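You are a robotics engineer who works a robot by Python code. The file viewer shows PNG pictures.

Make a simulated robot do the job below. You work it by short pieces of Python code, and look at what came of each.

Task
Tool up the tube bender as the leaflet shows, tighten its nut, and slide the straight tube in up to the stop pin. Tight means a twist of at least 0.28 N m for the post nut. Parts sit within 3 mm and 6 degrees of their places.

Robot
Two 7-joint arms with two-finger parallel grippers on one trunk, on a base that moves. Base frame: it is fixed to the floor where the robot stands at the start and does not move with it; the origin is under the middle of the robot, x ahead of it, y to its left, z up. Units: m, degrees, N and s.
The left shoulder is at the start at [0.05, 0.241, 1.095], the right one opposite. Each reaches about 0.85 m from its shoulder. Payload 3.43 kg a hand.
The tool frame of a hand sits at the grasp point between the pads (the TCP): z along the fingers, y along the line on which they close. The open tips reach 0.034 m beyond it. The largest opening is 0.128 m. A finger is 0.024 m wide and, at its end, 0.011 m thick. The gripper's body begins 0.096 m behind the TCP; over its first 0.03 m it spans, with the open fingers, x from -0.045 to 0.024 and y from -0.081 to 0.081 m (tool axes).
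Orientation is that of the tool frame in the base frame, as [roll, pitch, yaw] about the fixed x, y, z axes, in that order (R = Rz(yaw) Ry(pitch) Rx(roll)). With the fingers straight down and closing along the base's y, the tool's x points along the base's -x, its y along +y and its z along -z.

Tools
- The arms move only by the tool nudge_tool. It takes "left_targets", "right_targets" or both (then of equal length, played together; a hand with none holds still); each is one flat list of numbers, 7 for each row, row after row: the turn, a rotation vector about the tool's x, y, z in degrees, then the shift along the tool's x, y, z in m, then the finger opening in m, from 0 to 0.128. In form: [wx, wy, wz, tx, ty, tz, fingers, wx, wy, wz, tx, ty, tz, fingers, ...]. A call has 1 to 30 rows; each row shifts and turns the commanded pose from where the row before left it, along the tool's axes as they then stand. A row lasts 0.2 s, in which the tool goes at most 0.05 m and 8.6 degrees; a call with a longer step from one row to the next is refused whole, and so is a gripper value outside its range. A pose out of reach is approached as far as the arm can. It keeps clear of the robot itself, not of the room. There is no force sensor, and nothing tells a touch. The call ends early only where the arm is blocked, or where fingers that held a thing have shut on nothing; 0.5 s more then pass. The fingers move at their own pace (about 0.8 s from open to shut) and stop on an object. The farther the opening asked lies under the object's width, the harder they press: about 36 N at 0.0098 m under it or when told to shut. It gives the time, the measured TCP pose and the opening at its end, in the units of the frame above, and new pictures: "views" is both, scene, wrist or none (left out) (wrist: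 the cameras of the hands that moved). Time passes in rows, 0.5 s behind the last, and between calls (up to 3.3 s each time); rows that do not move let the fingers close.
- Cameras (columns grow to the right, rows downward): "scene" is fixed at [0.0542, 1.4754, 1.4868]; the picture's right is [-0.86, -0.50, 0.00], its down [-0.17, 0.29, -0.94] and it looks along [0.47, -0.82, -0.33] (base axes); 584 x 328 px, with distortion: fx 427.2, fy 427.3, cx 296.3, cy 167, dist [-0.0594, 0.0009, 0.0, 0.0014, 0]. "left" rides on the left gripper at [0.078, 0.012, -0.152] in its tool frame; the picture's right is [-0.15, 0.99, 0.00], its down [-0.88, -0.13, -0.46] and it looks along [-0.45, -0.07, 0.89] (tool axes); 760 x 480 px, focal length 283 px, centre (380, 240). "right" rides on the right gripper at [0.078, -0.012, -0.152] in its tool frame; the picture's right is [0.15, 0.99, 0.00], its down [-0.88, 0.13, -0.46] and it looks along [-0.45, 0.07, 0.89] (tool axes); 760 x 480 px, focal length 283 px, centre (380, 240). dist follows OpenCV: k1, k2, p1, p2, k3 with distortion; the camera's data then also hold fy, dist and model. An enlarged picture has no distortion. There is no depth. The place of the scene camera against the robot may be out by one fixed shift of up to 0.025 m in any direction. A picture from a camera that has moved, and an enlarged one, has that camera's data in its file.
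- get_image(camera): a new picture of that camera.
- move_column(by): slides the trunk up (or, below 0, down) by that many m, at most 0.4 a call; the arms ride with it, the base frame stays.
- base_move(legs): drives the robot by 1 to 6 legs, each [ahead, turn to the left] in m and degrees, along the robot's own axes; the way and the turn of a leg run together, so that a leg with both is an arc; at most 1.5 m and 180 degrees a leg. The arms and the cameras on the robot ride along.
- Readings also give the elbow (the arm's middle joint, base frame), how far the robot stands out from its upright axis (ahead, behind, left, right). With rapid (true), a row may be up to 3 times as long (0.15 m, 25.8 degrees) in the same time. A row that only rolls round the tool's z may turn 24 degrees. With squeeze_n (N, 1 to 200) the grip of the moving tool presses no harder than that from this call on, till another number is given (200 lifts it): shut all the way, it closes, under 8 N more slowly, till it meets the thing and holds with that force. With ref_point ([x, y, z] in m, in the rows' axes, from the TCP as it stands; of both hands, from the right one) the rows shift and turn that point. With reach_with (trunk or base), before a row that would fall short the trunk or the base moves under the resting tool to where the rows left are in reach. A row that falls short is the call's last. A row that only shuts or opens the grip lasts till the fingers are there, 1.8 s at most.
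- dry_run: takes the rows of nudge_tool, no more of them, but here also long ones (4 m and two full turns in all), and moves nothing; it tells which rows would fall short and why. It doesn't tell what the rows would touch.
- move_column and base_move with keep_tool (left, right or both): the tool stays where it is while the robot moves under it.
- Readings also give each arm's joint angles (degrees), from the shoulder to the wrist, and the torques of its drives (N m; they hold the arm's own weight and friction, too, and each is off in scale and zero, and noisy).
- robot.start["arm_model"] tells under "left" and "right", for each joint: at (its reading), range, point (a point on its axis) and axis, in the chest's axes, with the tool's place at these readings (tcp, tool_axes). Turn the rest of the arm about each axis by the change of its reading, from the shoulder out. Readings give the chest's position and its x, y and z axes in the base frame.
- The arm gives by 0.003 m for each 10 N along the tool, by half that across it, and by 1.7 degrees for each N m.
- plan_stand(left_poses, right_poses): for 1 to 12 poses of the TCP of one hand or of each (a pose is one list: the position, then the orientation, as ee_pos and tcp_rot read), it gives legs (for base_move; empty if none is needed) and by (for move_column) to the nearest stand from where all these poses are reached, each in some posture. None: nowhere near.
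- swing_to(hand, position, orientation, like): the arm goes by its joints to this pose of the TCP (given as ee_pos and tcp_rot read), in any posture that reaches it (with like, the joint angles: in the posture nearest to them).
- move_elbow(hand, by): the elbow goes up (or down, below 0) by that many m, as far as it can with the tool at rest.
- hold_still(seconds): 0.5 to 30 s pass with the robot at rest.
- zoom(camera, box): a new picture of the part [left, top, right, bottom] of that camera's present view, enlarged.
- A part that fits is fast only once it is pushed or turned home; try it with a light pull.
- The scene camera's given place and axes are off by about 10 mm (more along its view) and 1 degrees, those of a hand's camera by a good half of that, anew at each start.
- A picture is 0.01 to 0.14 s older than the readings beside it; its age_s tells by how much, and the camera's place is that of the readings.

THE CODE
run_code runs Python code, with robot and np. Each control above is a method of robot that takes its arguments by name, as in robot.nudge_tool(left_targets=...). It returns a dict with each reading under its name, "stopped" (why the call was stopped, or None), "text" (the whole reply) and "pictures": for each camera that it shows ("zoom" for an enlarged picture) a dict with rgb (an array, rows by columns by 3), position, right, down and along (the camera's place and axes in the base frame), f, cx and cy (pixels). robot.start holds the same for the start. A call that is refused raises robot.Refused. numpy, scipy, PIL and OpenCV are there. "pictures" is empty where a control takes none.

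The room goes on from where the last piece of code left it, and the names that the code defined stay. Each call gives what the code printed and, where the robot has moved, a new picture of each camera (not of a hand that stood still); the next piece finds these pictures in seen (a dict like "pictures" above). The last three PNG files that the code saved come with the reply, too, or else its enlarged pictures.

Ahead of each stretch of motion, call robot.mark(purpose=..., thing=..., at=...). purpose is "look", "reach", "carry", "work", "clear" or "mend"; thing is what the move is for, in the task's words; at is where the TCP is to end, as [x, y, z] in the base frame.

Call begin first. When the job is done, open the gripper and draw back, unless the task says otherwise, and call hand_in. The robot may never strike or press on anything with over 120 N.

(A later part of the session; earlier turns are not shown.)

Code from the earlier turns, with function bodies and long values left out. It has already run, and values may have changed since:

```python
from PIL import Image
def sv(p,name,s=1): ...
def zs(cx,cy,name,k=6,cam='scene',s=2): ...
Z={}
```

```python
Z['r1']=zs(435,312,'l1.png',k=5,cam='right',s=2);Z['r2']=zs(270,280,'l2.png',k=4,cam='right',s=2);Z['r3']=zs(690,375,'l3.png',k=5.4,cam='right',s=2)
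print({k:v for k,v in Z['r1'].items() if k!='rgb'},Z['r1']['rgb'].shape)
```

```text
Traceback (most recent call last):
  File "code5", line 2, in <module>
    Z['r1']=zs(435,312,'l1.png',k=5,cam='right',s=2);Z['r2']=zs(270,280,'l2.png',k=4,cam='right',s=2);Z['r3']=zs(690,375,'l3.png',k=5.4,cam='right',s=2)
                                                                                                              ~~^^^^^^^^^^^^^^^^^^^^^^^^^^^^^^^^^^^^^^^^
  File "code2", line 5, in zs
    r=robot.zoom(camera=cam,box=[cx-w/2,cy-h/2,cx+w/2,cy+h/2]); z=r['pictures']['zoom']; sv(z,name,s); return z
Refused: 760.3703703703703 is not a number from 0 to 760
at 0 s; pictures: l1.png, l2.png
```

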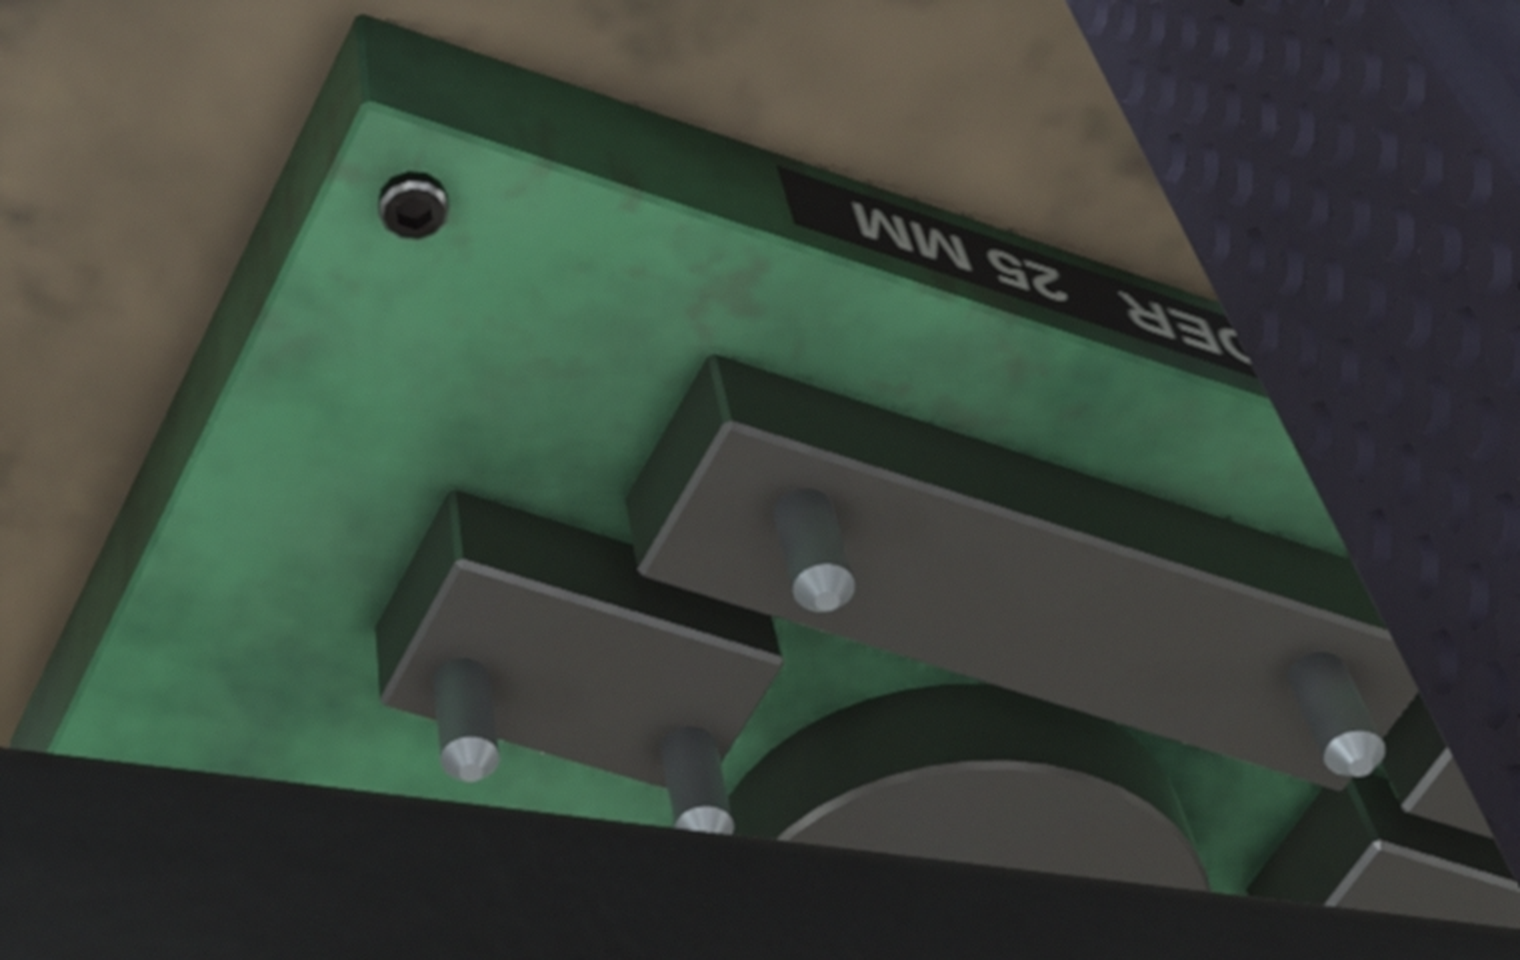

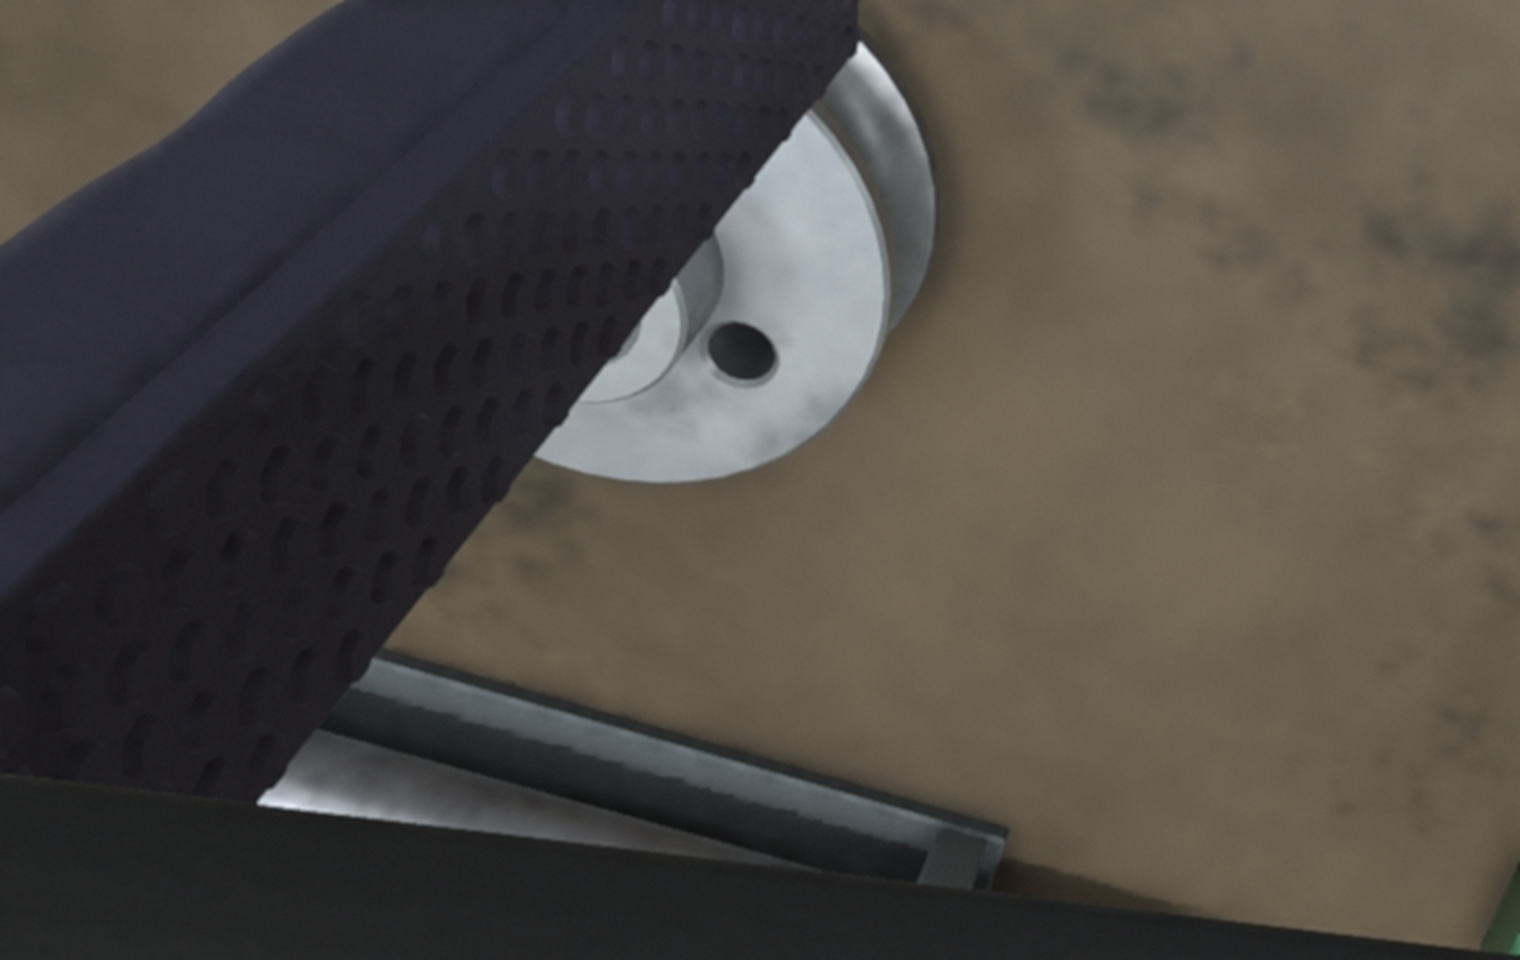

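```python
Z['l1']=zs(222,345,'l1.png',k=4,cam='left',s=2);Z['l2']=zs(76,365,'l2.png',k=5,cam='left',s=2);Z['l3']=zs(380,240,'l3.png',k=2.4,cam='left',s=2)
```

```text
at 0 s; pictures: l1.png, l2.png, l3.png
```

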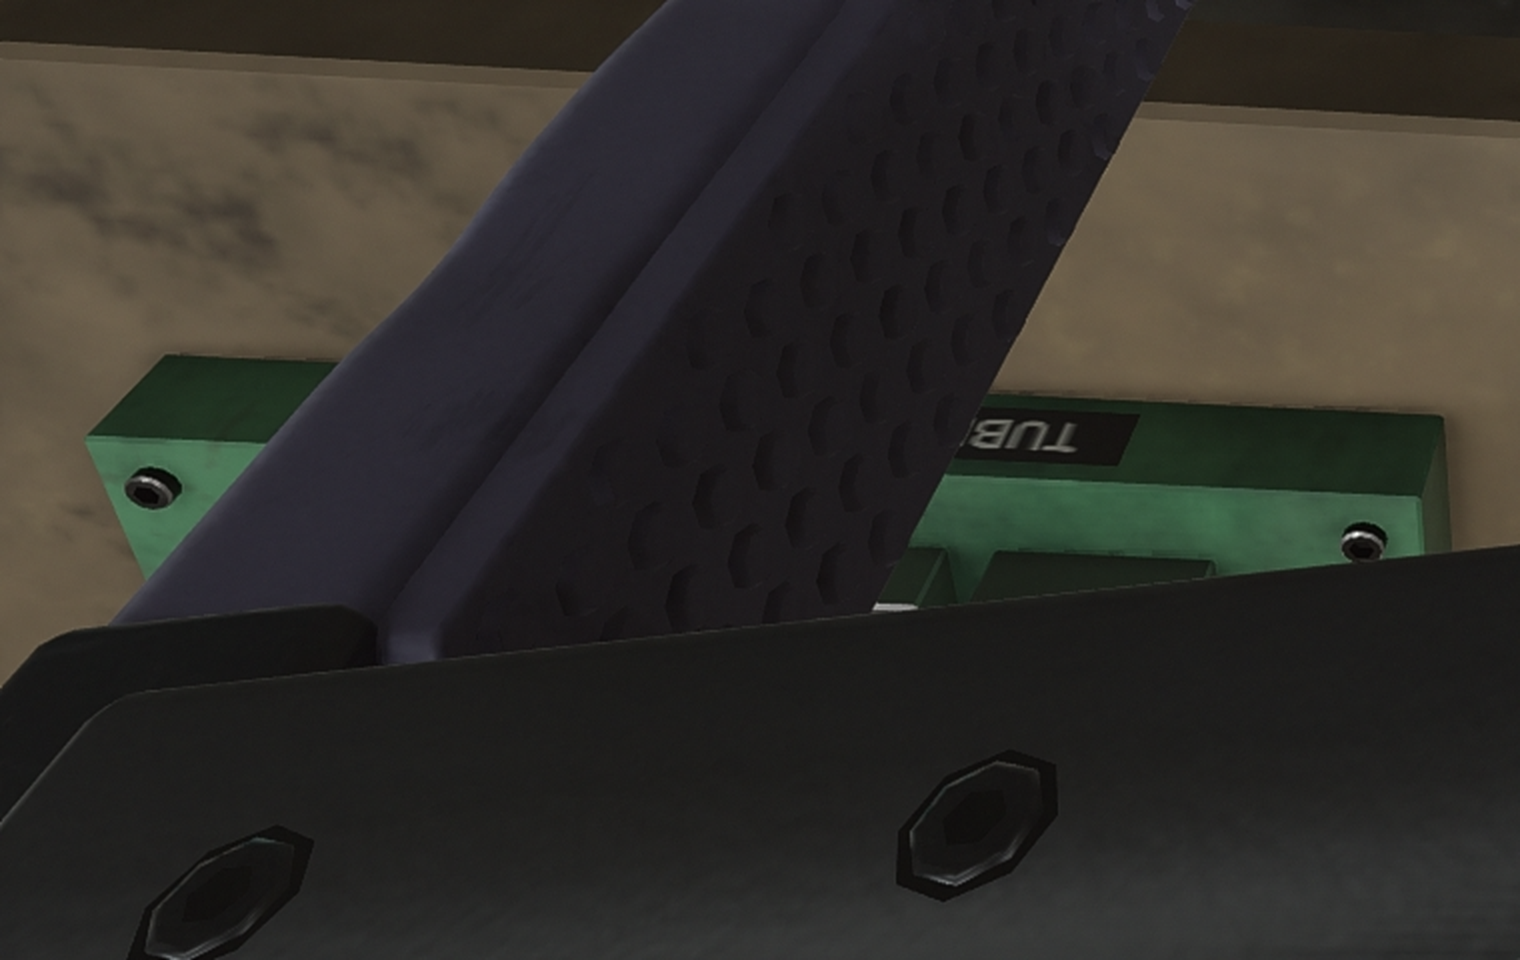

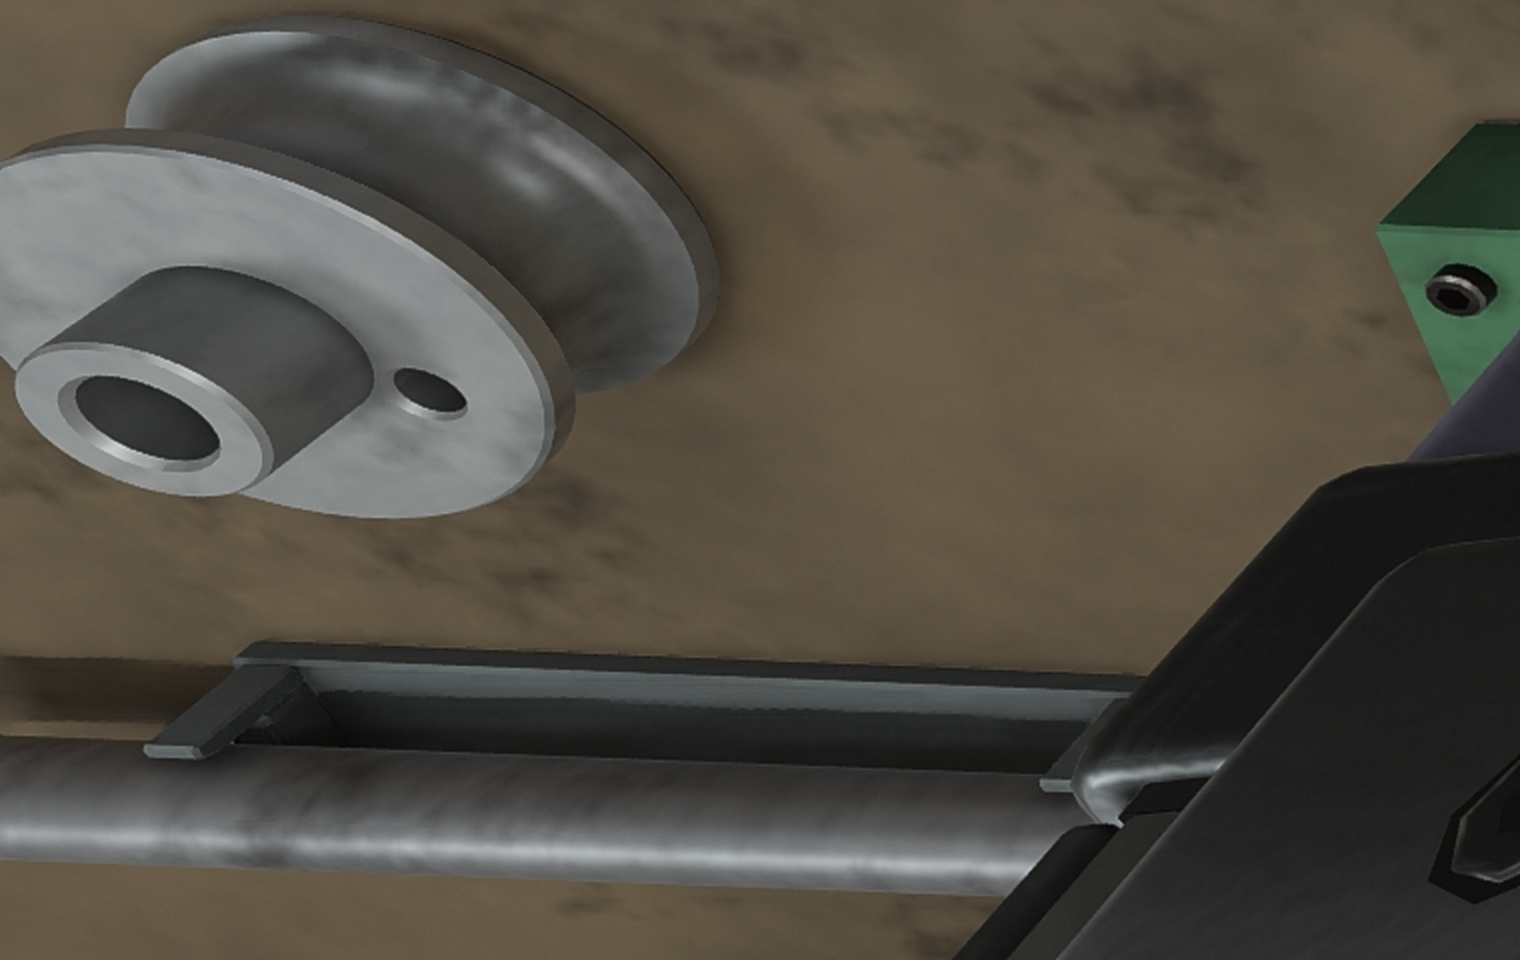

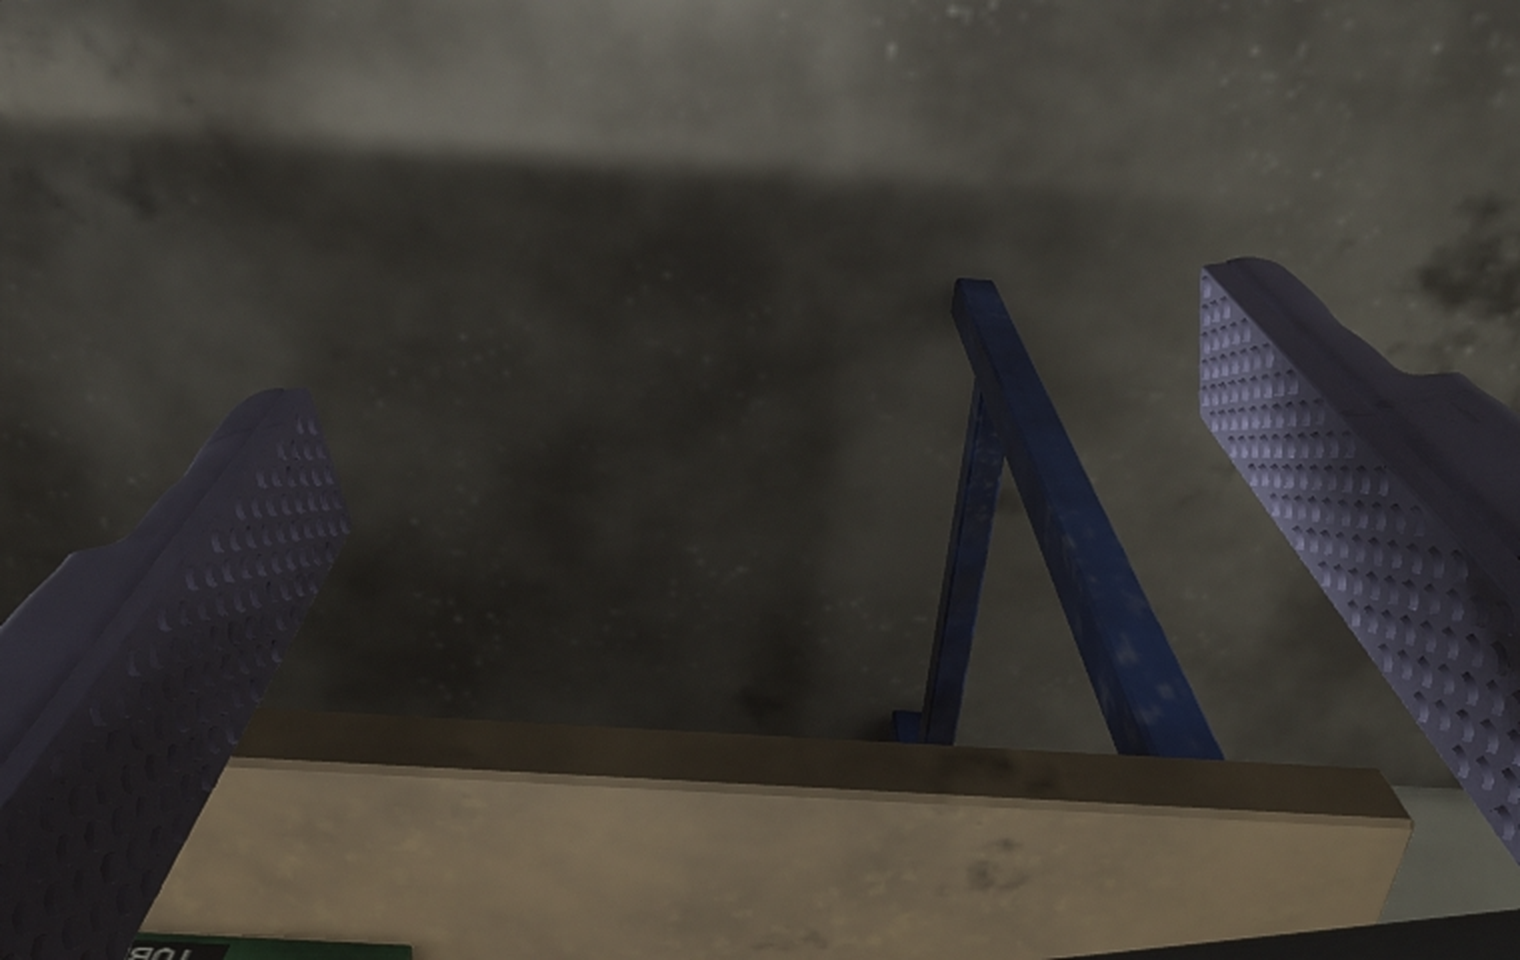

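```python
from scipy.spatial.transform import Rotation as Ro
from scipy.optimize import least_squares
np.set_printoptions(precision=4,suppress=True,linewidth=150)
for k in 'abcdef': Z[k].update(cam='scene',s=3,pid='scene')
for k in ['r1','r2']: Z[k].update(cam='right',s=2,pid='R0')
for k in ['l1','l2','l3']: Z[k].update(cam='left',s=2,pid='L0')
CAL={c:np.zeros(6) for c in ['scene','left','right']}
PN={}
def campose(p,cal=None,pn=None):
    cal=CAL[p['cam']] if cal is None else cal
    R=np.stack([p['right'],p['down'],p['along']],1); U,_,Vt=np.linalg.svd(R); R=U@Vt
    t=p['position']+R@cal[3:]; R=R@Ro.from_rotvec(cal[:3]).as_matrix()
    pn=PN.get(p['pid']) if pn is None else pn
    if pn is not None:
        dR=Ro.from_rotvec(pn[:3]).as_matrix(); piv=t+R[:,2]*0.17
        t=piv+dR@(t-piv)+pn[3:]; R=dR@R
    return R,t
def proj(p,X,cal=None,pn=None):
    R,t=campose(p,cal,pn); c=(np.asarray(X)-t)@R
    return np.stack([p['f']*c[...,0]/c[...,2]+p['cx'],p['f']*c[...,1]/c[...,2]+p['cy']],-1)*p['s']
def ray(p,u,v):
    R,t=campose(p); d=R@np.array([(u/p['s']-p['cx'])/p['f'],(v/p['s']-p['cy'])/p['f'],1]); return t,d/np.linalg.norm(d)
def onz(p,u,v,z):
    if isinstance(p,str): p=Z[p]
    t,d=ray(p,u,v); return t+d*(z-t[2])/d[2]
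def tri(obs):
    A=np.zeros((3,3));b=np.zeros(3)
    for k,u,v in obs:
        t,d=ray(Z[k],u,v); M=np.eye(3)-np.outer(d,d); A+=M;b+=M@t
    X=np.linalg.solve(A,b)
    return X,[round(1000*float(np.linalg.norm(np.cross(X-ray(Z[k],u,v)[0],ray(Z[k],u,v)[1]))),1) for k,u,v in obs]
OBS={}
def ob(k,**kw):
    for n,(u,v) in kw.items(): OBS[n]=[o for o in OBS.get(n,[]) if o[0]!=k]+[(k,u,v)]
ob('c',sFR=(1667,377),sFL=(726,813),sBL=(118,581),sBR=(1080,201),bR=(1371,274),bL=(1072,400),wR=(1261,163),wL=(1136,215),fR=(936,460),fL=(816,510),kR=(711,384),kL=(590,433),hstop=(590,624),hdrive=(703,326),pFL=(738,882),padFR=(1466,370))
ob('r1',sFR=(413,211),bR=(825,597),bL=(1358,761),wR=(471,768),pFR=(367,102),pFRb=(358,15),padFR=(729,423))
ob('l1',sFR=(149,493),sFL=(1363,548),pFR=(87,436),pFL=(1421,497),pFRb=(165,355))
ob('l2',hub=(141,420),dhole=(430,393))
ob('e',hub=(1192,378),dhole=(1072,475),pFR=(791,793),pFRb=(783,912))
ob('r2',dhole=(741,354))
ob('l3',tFL=(1412,824)); ob('f',tFL=(660,903))
for n,o in OBS.items():
    if len(o)>1: print(n,*tri(o))
```

```text
sFR [0.5592 0.0305 0.8954] [12.8, 10.3, 2.6]
sFL [0.6186 0.3371 0.8984] [4.4, 4.4]
bR [0.5964 0.1027 0.9345] [10.9, 10.9]
bL [0.6184 0.1993 0.9359] [10.3, 10.3]
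wR [0.6413 0.0529 0.935 ] [11.1, 11.1]
pFL [0.6073 0.3547 0.8945] [4.3, 4.3]
padFR [0.5815 0.0872 0.9112] [11.5, 11.5]
pFR [0.5419 0.0198 0.8905] [10.5, 3.0, 13.3]
pFRb [0.542  0.0196 0.8628] [10.8, 2.6, 13.1]
hub [ 0.5229 -0.2085  0.9177] [9.6, 9.6]
dhole [ 0.5478 -0.1866  0.8991] [4.9, 14.7, 10.1]
tFL [0.6102 0.7962 0.8624] [0.8, 0.8]
at 0 s; pictures: none, as the robot has not moved
```

```python
CUR={'left':'L0','right':'R0','scene':'scene'}
def zz(key,cam,cx,cy,k=6,s=2,save=True):
    W,H=(584,328) if cam=='scene' else (760,480)
    w,h=W/k,H/k
    cx=min(max(cx,w/2+1e-3),W-w/2-1e-3); cy=min(max(cy,h/2+1e-3),H-h/2-1e-3)
    r=robot.zoom(camera=cam,box=[max(0,cx-w/2),max(0,cy-h/2),min(W,cx+w/2),min(H,cy+h/2)]); z=dict(r['pictures']['zoom'])
    z.update(cam=cam,s=s,pid=CUR[cam]); Z[key]=z
    if save: sv(z,key+'.png',s)
    return z
def mosaic(keys,name,cols=2):
    ims=[]
    for k in keys:
        p=Z[k]; im=Image.fromarray(p['rgb']); ims.append(im.resize((int(im.width*p['s']),int(im.height*p['s'])),Image.LANCZOS))
    w=max(i.width for i in ims);h=max(i.height for i in ims)
    M=Image.new('RGB',(w*cols,h*((len(ims)+cols-1)//cols)))
    for i,im in enumerate(ims): M.paste(im,(w*(i%cols),h*(i//cols)))
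    M.save(name)
zz('fl1','left',275,238,6,1,False);zz('fl2','left',490,212,6,1,False);zz('fr1','right',270,212,6,1,False);zz('fr2','right',480,240,6,1,False)
mosaic(['fl1','fl2','fr1','fr2'],'m.png')
zz('sf','scene',428,180,6,2)
def Rm(rpy): return Ro.from_euler('xyz',rpy,degrees=True).as_matrix()
S=robot.start
for h,ks in [('left',['fl1','fl2']),('right',['fr1','fr2'])]:
    R=Rm(S[h+'_tcp_rot']);p=np.array(S[h+'_ee_pos'])
    for k,sy in zip(ks,[-1,1]):
        print(k,[proj(Z[k],p+R@np.array([sx*0.012,sy*0.064,0.034])) for sx in (1,-1)])
    Rc,tc=campose(Z[ks[0]]); print(R.T@(tc-p),R.T@Rc)
R=Rm(S['left_tcp_rot']);p=np.array(S['left_ee_pos'])
print([proj(Z['sf'],p+R@np.array([sx*0.012,y,0.034])) for y in (0.075,-0.064) for sx in (1,-1)])
print(S['left_tcp_rot'],S['left_ee_pos'])
```

```text
fl1 [array([459.7855, 107.8475]), array([515.6895, 284.8951])]
fl2 [array([263.6363, 112.2416]), array([263.6348, 304.6169])]
[ 0.0781  0.0113 -0.1526] [[-0.1442 -0.8809 -0.4507]
 [ 0.9895 -0.1287 -0.0651]
 [-0.0006 -0.4554  0.8903]]
fr1 [array([495.6679, 106.9324]), array([494.95  , 299.1435])]
fr2 [array([327.1617,  94.9734]), array([270.6859, 271.5151])]
[ 0.0781 -0.0112 -0.153 ] [[ 0.1483 -0.8798 -0.4516]
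 [ 0.9889  0.1327  0.0663]
 [ 0.0016 -0.4565  0.8897]]
[array([484.991 , 547.5389]), array([350.335 , 520.4199]), array([671.2851, 305.559 ]), array([549.5944, 284.1988])]
[-180.0, 0.0, 179.9] [0.2527, 0.5644, 1.1648]
at 0 s; pictures: m.png, sf.png
```

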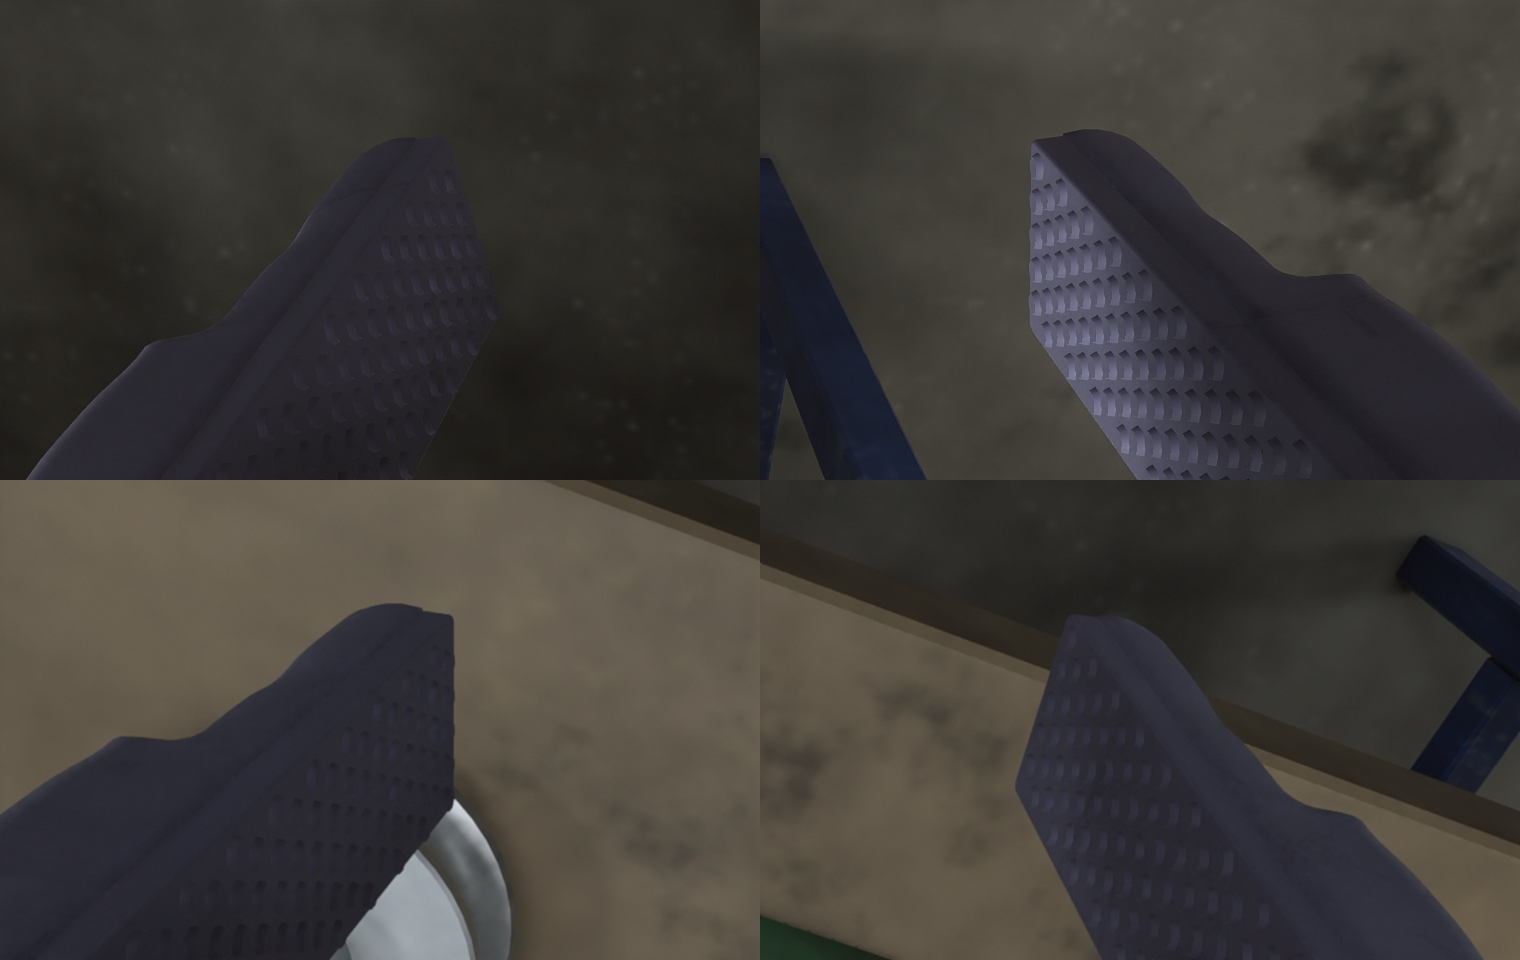

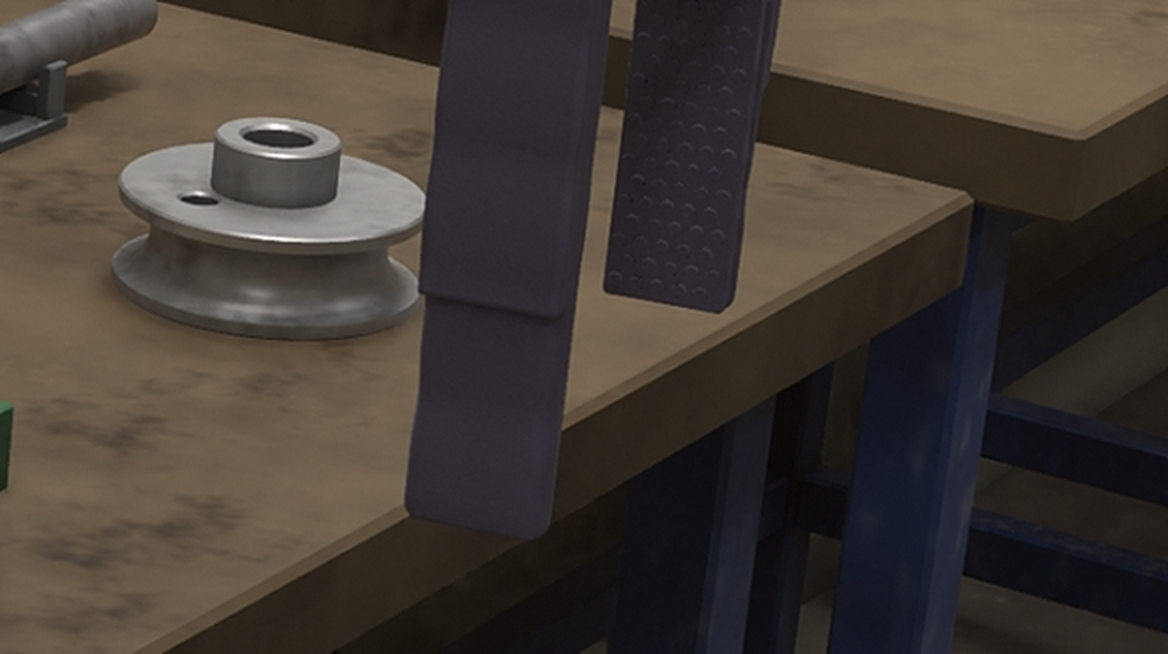

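```python
POSE={'L0':(np.array(S['left_ee_pos']),Rm(S['left_tcp_rot'])),'R0':(np.array(S['right_ee_pos']),Rm(S['right_tcp_rot']))}
# nominal mount: from picture pose relative to readings; finger obs: (key,pid,sx,sy,gap,u,v)
FO=[('fl1','L0',1,-1,.128,445,136),('fl1','L0',-1,-1,.128,499,316),('fl2','L0',1,1,.128,271,141),('fl2','L0',-1,1,.128,270,327),
('fr1','R0',1,-1,.128,454,136),('fr1','R0',-1,-1,.128,454,324),('fr2','R0',1,1,.128,309,134),('fr2','R0',-1,1,.128,255,308),
('sf','L0',1,-1,.128,724,313),('sf','L0',-1,-1,.128,603,291)]
SAMEZ=[['sFR','sFL','sBL','sBR'],['bR','bL','wR','wL','fR','fL','kR','kL'],['pFL','pFR'],['pFRb','tFL'],['hstop','hdrive','padFR']]
PT={}; EXTRA=[]; FP=np.zeros(3)
def rect(P):
    a=P['sFL']-P['sFR'];b=P['sBR']-P['sFR'];u=a/np.linalg.norm(a);n=np.array([u[1],-u[0],0])
    r=list((P['sBL']-P['sBR']-a)[:2])+[b@u]+[(P[x+'L']-P[x+'R'])@n for x in 'bwfk']+[(P['fL']-P['kL'])@u,(P['fR']-P['kR'])@u]
    return np.array(r)/1e-4
EXTRA.append(rect)
def BA(verbose=True):
    global FP
    ing={n for g in SAMEZ for n in g}
    names=[n for n,o in OBS.items() if len({Z[k]['pid'] for k,_,_ in o})>1 or n in ing]
    pids=sorted(({Z[k]['pid'] for n in names for k,_,_ in OBS[n]}|{f[1] for f in FO})-{'scene'})
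    X0=[]
    for n in names:
        if n in PT: X0.append(PT[n])
        elif len({Z[k]['pid'] for k,_,_ in OBS[n]})>1: X0.append(tri(OBS[n])[0])
        else: X0.append(onz(*OBS[n][0],0.91))
    cams=['scene','left','right']
    x0=np.concatenate([CAL[c] for c in cams]+[FP]+[PN.get(p,np.zeros(6)) for p in pids]+X0)
    bypic={}
    for i,n in enumerate(names):
        for k,u,v in OBS[n]: bypic.setdefault(k,[]).append((i,u,v))
    bypic={k:np.array(v) for k,v in bypic.items()}
    def un(x):
        cal={c:x[6*i:6*i+6] for i,c in enumerate(cams)}; fp=x[18:21]
        pn={p:x[21+6*i:27+6*i] for i,p in enumerate(pids)}; pn['scene']=np.zeros(6)
        return cal,fp,pn,x[21+6*len(pids):].reshape(-1,3)
    def res(x,det=False):
        cal,fp,pn,X=un(x); r=[];D=[]
        for k,a in bypic.items():
            p=Z[k]; e=(proj(p,X[a[:,0].astype(int)],cal[p['cam']],pn[p['pid']])-a[:,1:]); r.append(e.ravel()/2.0)
            if det: D+= [(k,names[int(i)],ee.round(1)) for i,ee in zip(a[:,0],e)]
        for k,pid,sx,sy,g,u,v in FO:
            p=Z[k]; t,R=POSE[pid]; Xf=t+R@np.array([sx*(0.012+fp[0]),sy*(g/2+fp[1]),0.034+fp[2]])
            e=proj(p,Xf,cal[p['cam']],np.zeros(6))-[u,v]; r.append(e/4.0)
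            if det: D.append((k,'fing',e.round(1)))
        r.append(cal['scene']/np.array([.017]*3+[.02]*3))
        for c in cams[1:]: r.append(cal[c]/np.array([.008]*3+[.004]*3))
        r.append(fp/np.array([.0005,.0007,.0007]))
        for p in pids: r.append(pn[p]/np.array([.001]*3+[.0004]*3))
        P=dict(zip(names,X))
        for g in SAMEZ:
            g=[n for n in g if n in P]
            r.append(np.array([P[n][2]-P[g[0]][2] for n in g[1:]])/2e-4)
        for f in EXTRA: r.append(f(P))
        return D if det else np.concatenate(r)
    s=least_squares(res,x0,x_scale=1e-3,loss='soft_l1',f_scale=3)
    cal,FP,pn,X=un(s.x); CAL.update(cal); pn.pop('scene'); PN.update(pn); PT.update(zip(names,X))
    sd=np.sqrt(np.diag(np.linalg.pinv(s.jac.T@s.jac))); global SD; SD=dict(zip(names,un(sd)[3]))
    if verbose:
        print('cost',round(s.cost,1),'n',len(s.fun)-len(x0),'FP',FP)
        for c in cams: print(c,np.degrees(cal[c][:3]).round(2),(cal[c][3:]*1000).round(1),'sd',np.degrees(un(sd)[0][c][:3]).round(2),(un(sd)[0][c][3:]*1000).round(1))
        print([d for d in res(s.x,True) if np.abs(d[2]).max()>4])
BA()
for n in PT: print(n,PT[n],SD[n])
zt=PT['tFL'][2]
for n,k,u,v,h in [('washer','a',336,404,.01),('red2knob','a',1068,290,.055),('red2 c1','a',914,625,0),('red2 c2','a',1096,656,0),('red2 c3','a',1257,535,0),('blackbase','b',204,436,.018),('yellowbase','b',455,340,.018),('red1knob','b',1397,80,.055),('red1c1','b',1209,375,0),('red1c2','b',1319,455,0),('red1c3','b',1585,378,0),('wipknob','b',654,494,.055),('wip c1','b',458,787,0),('wip c2','b',650,930,0),('wip c3','b',992,947,0),('nut','d',980,298,.01),('ring','d',437,384,.012),('jaw','d',1075,560,.006),('blue','d',218,523,0),('tubeL','e',128,512,.03),('tubeR','e',975,187,.03),('leafL','f',518,530,0),('leafR','f',962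,398,0),('leafback','f',396,450,0),('tBL','f',76,520,0),('tBR','f',1168,188,0),('tFR','f',1712,318,0)]:
    print(n,onz(k,u,v,zt+h))
```

```text
cost 15.2 n 54 FP [-0.0001  0.0011 -0.0001]
scene [ 0.53 -0.31 -0.82] [-4.9 12.3 -0.1] sd [0.11 0.15 0.16] [2.4 2.1 5.7]
left [-0.24  0.47 -0.03] [-1.2 -4.   0.5] sd [0.22 0.14 0.12] [0.6 0.9 1.7]
right [ 0.86  0.16 -0.37] [ 2.9 -0.9  1.2] sd [0.31 0.33 0.15] [1.3 1.2 1.7]
[('fl1', 'fing', array([ 1.5, -5.1]))]
sFR [0.5614 0.0349 0.8943] [0.0022 0.0014 0.0019]
sFL [0.6276 0.337  0.8944] [0.0025 0.001  0.0019]
sBL [0.7782 0.304  0.8944] [0.0034 0.0015 0.0019]
sBR [0.712  0.0019 0.8943] [0.003  0.0016 0.0019]
bR [0.5998 0.1081 0.9326] [0.0021 0.0014 0.0018]
bL [0.6213 0.2059 0.9327] [0.0022 0.0015 0.0018]
wR [0.6458 0.0583 0.9326] [0.0025 0.0015 0.0018]
wL [0.6553 0.1015 0.9326] [0.0025 0.0016 0.0018]
fR [0.6306 0.2471 0.9326] [0.0023 0.0015 0.0018]
fL [0.6383 0.2823 0.9326] [0.0024 0.0015 0.0018]
kR [0.685  0.2351 0.9326] [0.0027 0.0016 0.0018]
kL [0.6928 0.2704 0.9326] [0.0027 0.0015 0.0018]
hstop [0.6733 0.3053 0.9099] [0.0027 0.0017 0.0018]
hdrive [0.728  0.1544 0.9099] [0.0031 0.0022 0.0018]
pFL [0.6161 0.3546 0.8901] [0.0024 0.001  0.0019]
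padFR [0.5846 0.0922 0.9099] [0.0022 0.0014 0.0018]
pFR [0.5439 0.0242 0.89  ] [0.0021 0.0014 0.0019]
pFRb [0.5439 0.0239 0.862 ] [0.0022 0.0015 0.002 ]
hub [ 0.5326 -0.2085  0.9185] [0.0028 0.004  0.0025]
dhole [ 0.5515 -0.1826  0.8988] [0.0027 0.0025 0.0023]
tFL [0.6114 0.8023 0.862 ] [0.0028 0.002  0.002 ]
washer [1.1851 0.6057 0.872 ]
red2knob [1.0283 0.5646 0.917 ]
red2 c1 [1.0354 0.602  0.862 ]
red2 c2 [0.9979 0.5937 0.862 ]
red2 c3 [1.0095 0.54   0.862 ]
blackbase [0.8923 0.5982 0.88  ]
yellowbase [0.8803 0.5461 0.88  ]
red1knob [0.7554 0.4316 0.917 ]
red1c1 [0.7802 0.4564 0.862 ]
red1c2 [0.7453 0.4724 0.862 ]
red1c3 [0.7217 0.4212 0.862 ]
wipknob [0.7658 0.6307 0.917 ]
wip c1 [0.797  0.6453 0.862 ]
wip c2 [0.7419 0.6645 0.862 ]
wip c3 [0.6933 0.6404 0.862 ]
nut [ 0.8949 -0.3771  0.872 ]
ring [ 0.9792 -0.2201  0.874 ]
jaw [ 0.7832 -0.1942  0.868 ]
blue [ 0.987  -0.1195  0.862 ]
tubeL [ 0.735  -0.0575  0.892 ]
tubeR [ 0.6548 -0.4182  0.892 ]
leafL [0.9692 0.5085 0.862 ]
leafR [0.8309 0.1151 0.862 ]
leafback [1.1479 0.4483 0.862 ]
tBL [1.2468 0.6632 0.862 ]
tBR [ 0.9624 -0.5913  0.862 ]
tFR [ 0.3339 -0.4474  0.862 ]
at 0 s; pictures: none, as the robot has not moved
```

```python
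d=PT['sFL']-PT['sFR']; TH=np.arctan2(-d[0],d[1]); print(np.degrees(TH))
RB=Ro.from_euler('z',TH).as_matrix()
toB=lambda p:np.asarray(p)@RB
toW=lambda b:RB@np.asarray(b,float)
for n in PT: print(n,toB(PT[n]))
def ps(h,pts):
    r=robot.plan_stand(**{h+'_poses':[list(toW(p[:3]))+[180,0,180+np.degrees(TH)+p[3]] for p in pts]}); print(h,pts,r['text'])
ps('left',[(1.028,.845,.9,0)]);ps('right',[(.955,-.177,.9,0)]);ps('right',[(.99,.15,.93,0)]);ps('left',[(.744,.775,.93,0),(.678,.307,.96,0)]);ps('left',[(.884,.772,.93,0)])
zz('rb','scene',500,245,2,2);zz('rb2','left',140,80,2.7,2);zz('rb3','right',410,60,4,1)
```

```text
-12.367014916907767
sFR [0.5409 0.1544 0.8943]
sFL [0.5409 0.4636 0.8944]
sBL [0.6951 0.4636 0.8944]
sBR [0.6951 0.1544 0.8943]
bR [0.5628 0.2341 0.9326]
bL [0.5627 0.3342 0.9327]
wR [0.6183 0.1953 0.9326]
wL [0.6183 0.2395 0.9326]
fR [0.563  0.3764 0.9326]
fL [0.563  0.4125 0.9326]
kR [0.6188 0.3764 0.9326]
kL [0.6188 0.4125 0.9326]
hstop [0.5923 0.4424 0.9099]
hdrive [0.6781 0.3067 0.9099]
pFL [0.5259 0.4784 0.8901]
padFR [0.5513 0.2153 0.9099]
pFR [0.5261 0.1401 0.89  ]
pFRb [0.5262 0.1398 0.862 ]
hub [ 0.5649 -0.0896  0.9185]
dhole [ 0.5778 -0.0602  0.8988]
tFL [0.4254 0.9146 0.862 ]
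left [(1.028, 0.845, 0.9, 0)] legs: [[0.0, 54.5], [1.2903, 0.0], [0.0, -144.5]]
by: 0.0
right [(0.955, -0.177, 0.9, 0)] legs: [[0.0, -18.4], [0.2372, 0.0], [0.0, 78.4]]
by: -0.1
right [(0.99, 0.15, 0.93, 0)] legs: [[0.0, 18.4], [0.2372, 0.0], [0.0, 41.6]]
by: 0.0
left [(0.744, 0.775, 0.93, 0), (0.678, 0.307, 0.96, 0)] legs: [[0.0, 45.0], [0.4243, 0.0], [0.0, -60.0]]
by: 0.1
left [(0.884, 0.772, 0.93, 0)] legs: [[0.0, 56.3], [0.5408, 0.0], [0.0, -116.3]]
by: 0.0
at 0 s; pictures: scene, rb.png, rb2.png, rb3.png
```

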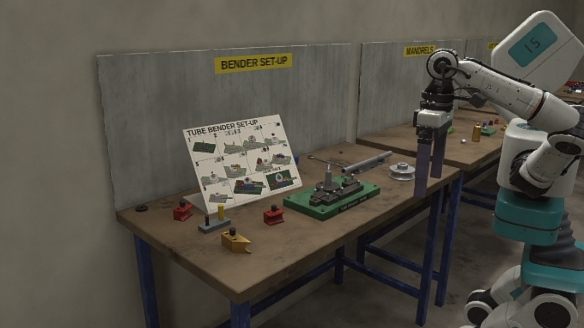

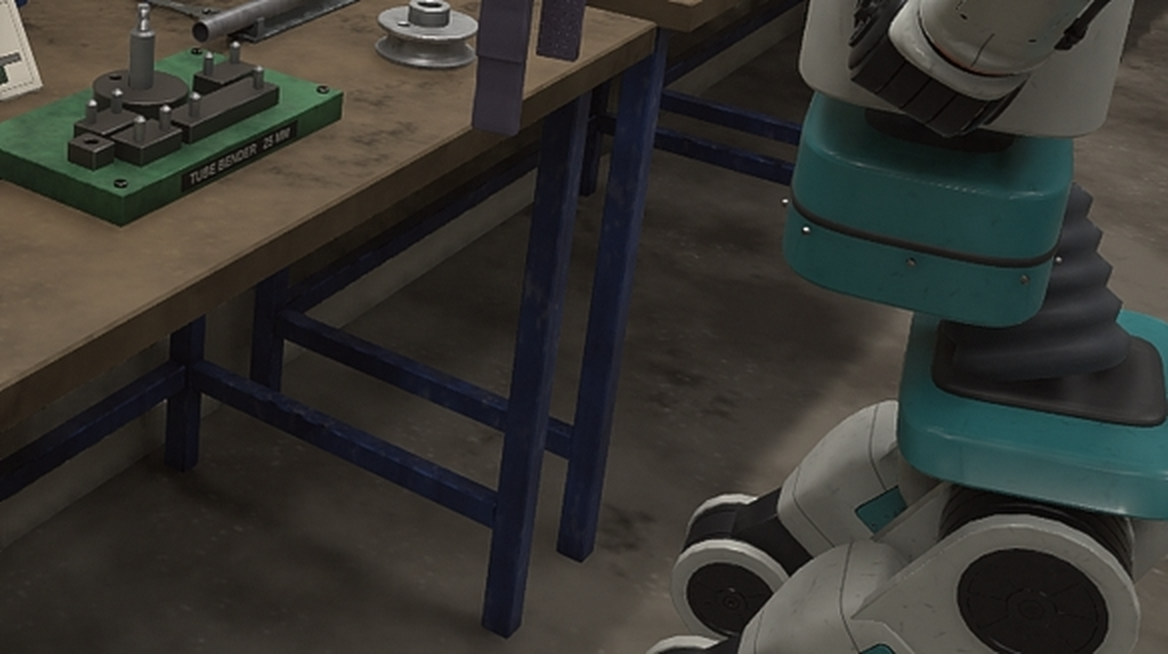

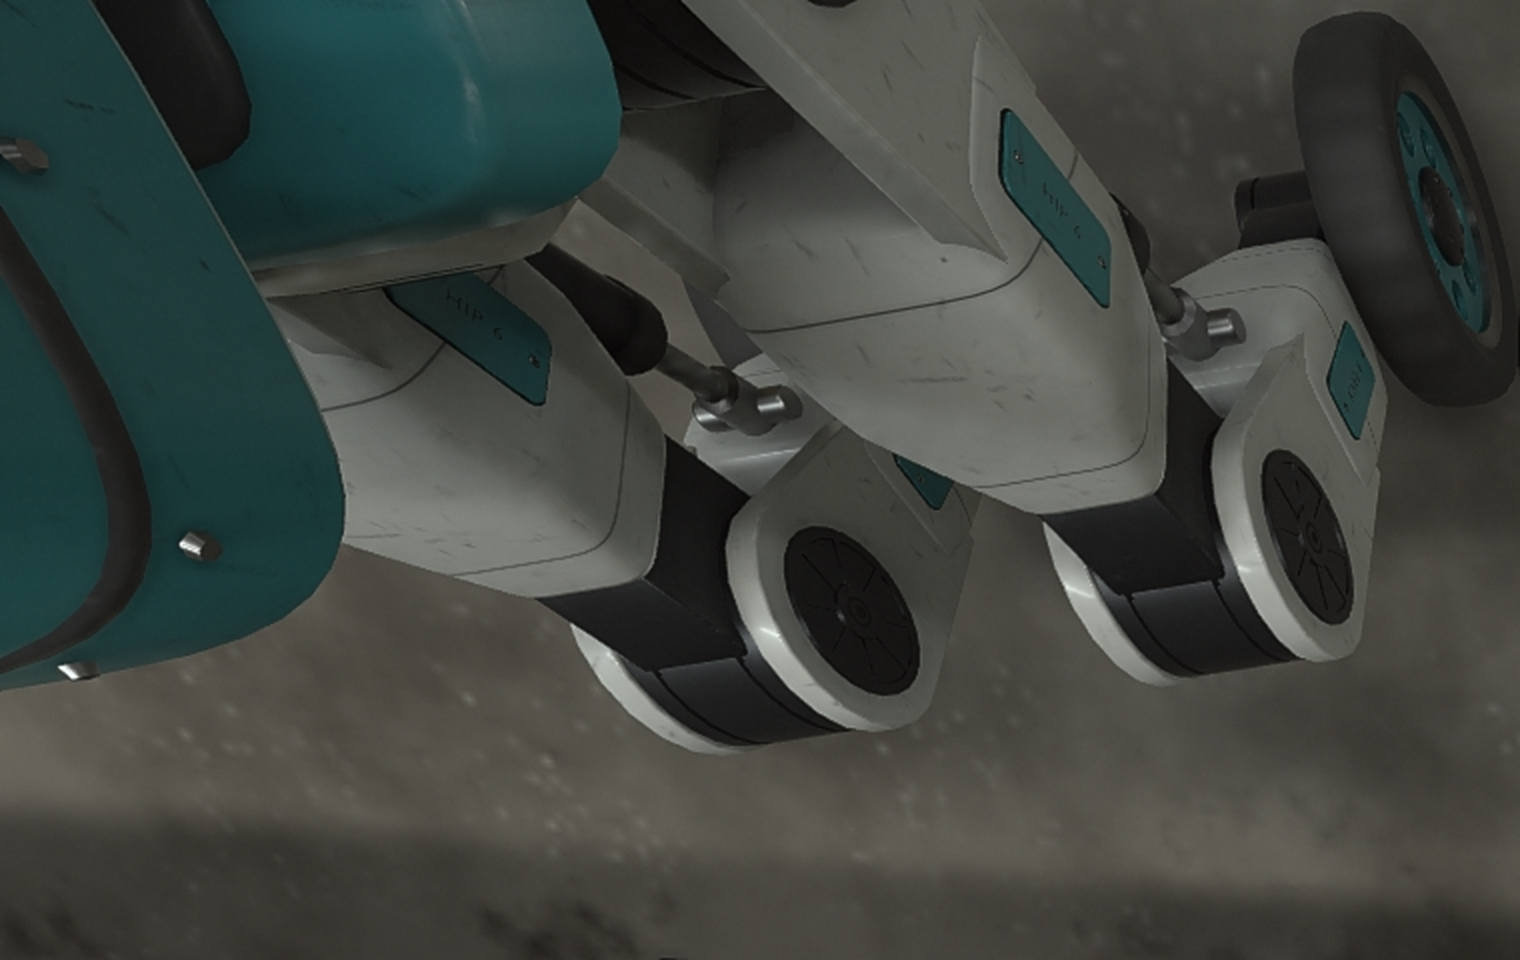

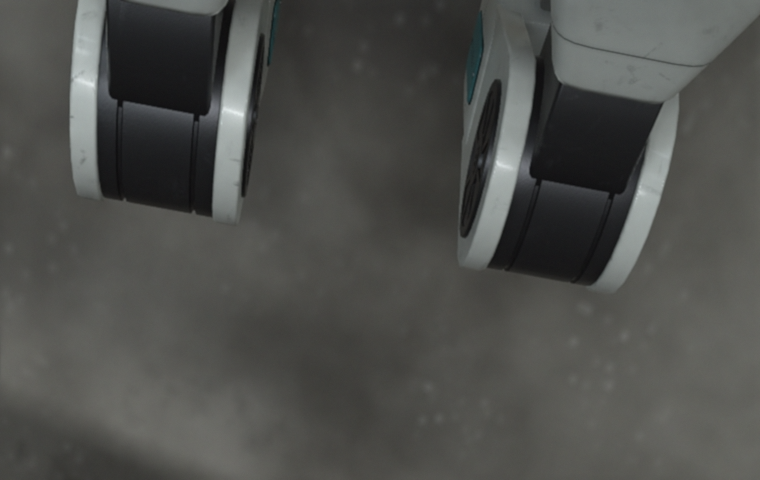

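```python
print(tri([('rb',806,230),('rb2',203,546)]),tri([('rb',786,202),('rb2',76,671)]),tri([('rb',910,263),('rb2',30,156)]))
print(onz('rb2',345,500,0.73),onz('rb2',300,600,0.73),onz('rb2',130,600,0.79),onz('rb2',150,500,0.79))
print('wheel',onz('rb2',1440,215,0.11),'knee',tri([('rb',728,600),('rb2',858,612)]))
AM=S['arm_model']
def fk(h,q,full=False):
    m=AM[h];R=np.eye(3);t=np.zeros(3);pts=[];axs=[]
    for i in range(7):
        p=np.array(m['point'][i]);a=np.array(m['axis'][i]);a=a/np.linalg.norm(a)
        pts.append(R@p+t);axs.append(R@a)
        Ri=Ro.from_rotvec(a*np.radians(q[i]-m['at'][i])).as_matrix()
        t=t+R@(p-Ri@p);R=R@Ri
    P=R@np.array(m['tcp'])+t;T=R@np.array(m['tool_axes']).T
    return (P,T,np.array(pts),np.array(axs)) if full else (P,T)
for e in [2,10,20,30,40,60,90,120,144]:
    q=list(AM['left']['at']);q[3]=e;pts=fk('left',q,True)[2];print(e,np.linalg.norm(pts[5]-pts[1]))
# leaflet top corners: along ray, in the plane through the bottom corner normal to the bottom edge
L0=onz('f',518,530,zt);R0_=onz('f',962,398,zt);e=(L0-R0_)/np.linalg.norm(L0-R0_)
for (u,v),b in [((396,131),L0),((851,59),R0_)]:
    t,d=ray(Z['f'],u,v);X=t+d*((b-t)@e)/(d@e);print(toB(b),toB(X))
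def height(k,ub,vb,ut,vt,z0=None):
    b=onz(k,ub,vb,zt if z0 is None else z0);t,d=ray(Z[k],ut,vt);s=((b-t)[:2]@d[:2])/(d[:2]@d[:2]);return toB(t+s*d)
print('holder',height('b',168,604,165,519),'red',height('b',1319,455,1319,270),'wiper',height('b',650,930,645,724),'blue',height('d',218,523,218,385))
hz=height('b',168,604,165,519)[2]
print('black',height('b',204,436,195,270,hz),'yellow',height('b',455,338,443,75,hz))
print('post',height('c',820,362,829,118,0.9099), height('d',748,901,761,533,0.9099))
print('blue hole',toB(onz('d',135,396,zt+.037)),toB(onz('d',218,385,zt+.037)),toB(onz('d',115,365,zt+.037)),toB(onz('d',135,430,zt+.037)))
```

```text
(array([0.1166, 0.1305, 0.8963]), [0.4, 0.4]) (array([0.1377, 0.0772, 0.8944]), [0.2, 0.2]) (array([0.0405, 0.144 , 0.8939]), [0.9, 0.9])
[0.0886 0.0102 0.73  ] [ 0.1146 -0.0249  0.73  ] [ 0.1129 -0.0152  0.79  ] [0.0887 0.0102 0.79  ]
wheel [-0.0495  0.2152  0.11  ] knee (array([ 0.1329, -0.0691,  0.3988]), [2.1, 2.1])
2 0.6106240369399178
10 0.6111852033067865
20 0.6077015302193042
30 0.5995941293313553
40 0.5869247544361905
60 0.5483201428418346
90 0.4596947667774418
120 0.3397696975705256
144 0.22675674855940317
[0.8378 0.7043 0.862 ] [0.9871 0.6859 1.1239]
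[0.787  0.2904 0.862 ] [0.9373 0.2719 1.1249]
holder [0.7258 0.7963 0.878 ] red [0.6266 0.6209 0.8981] wiper [0.582  0.8076 0.8982] blue [0.9901 0.095  0.8987]
black [0.7467 0.773  0.9096] yellow [0.7468 0.7189 0.9291]
post [0.6478 0.3057 0.9629] [0.6483 0.3051 0.9892]
blue hole [0.9979 0.1173 0.899 ] [0.9895 0.0956 0.899 ] [1.0196 0.1017 0.899 ] [0.9785 0.1378 0.899 ]
at 0 s; pictures: none, as the robot has not moved
```

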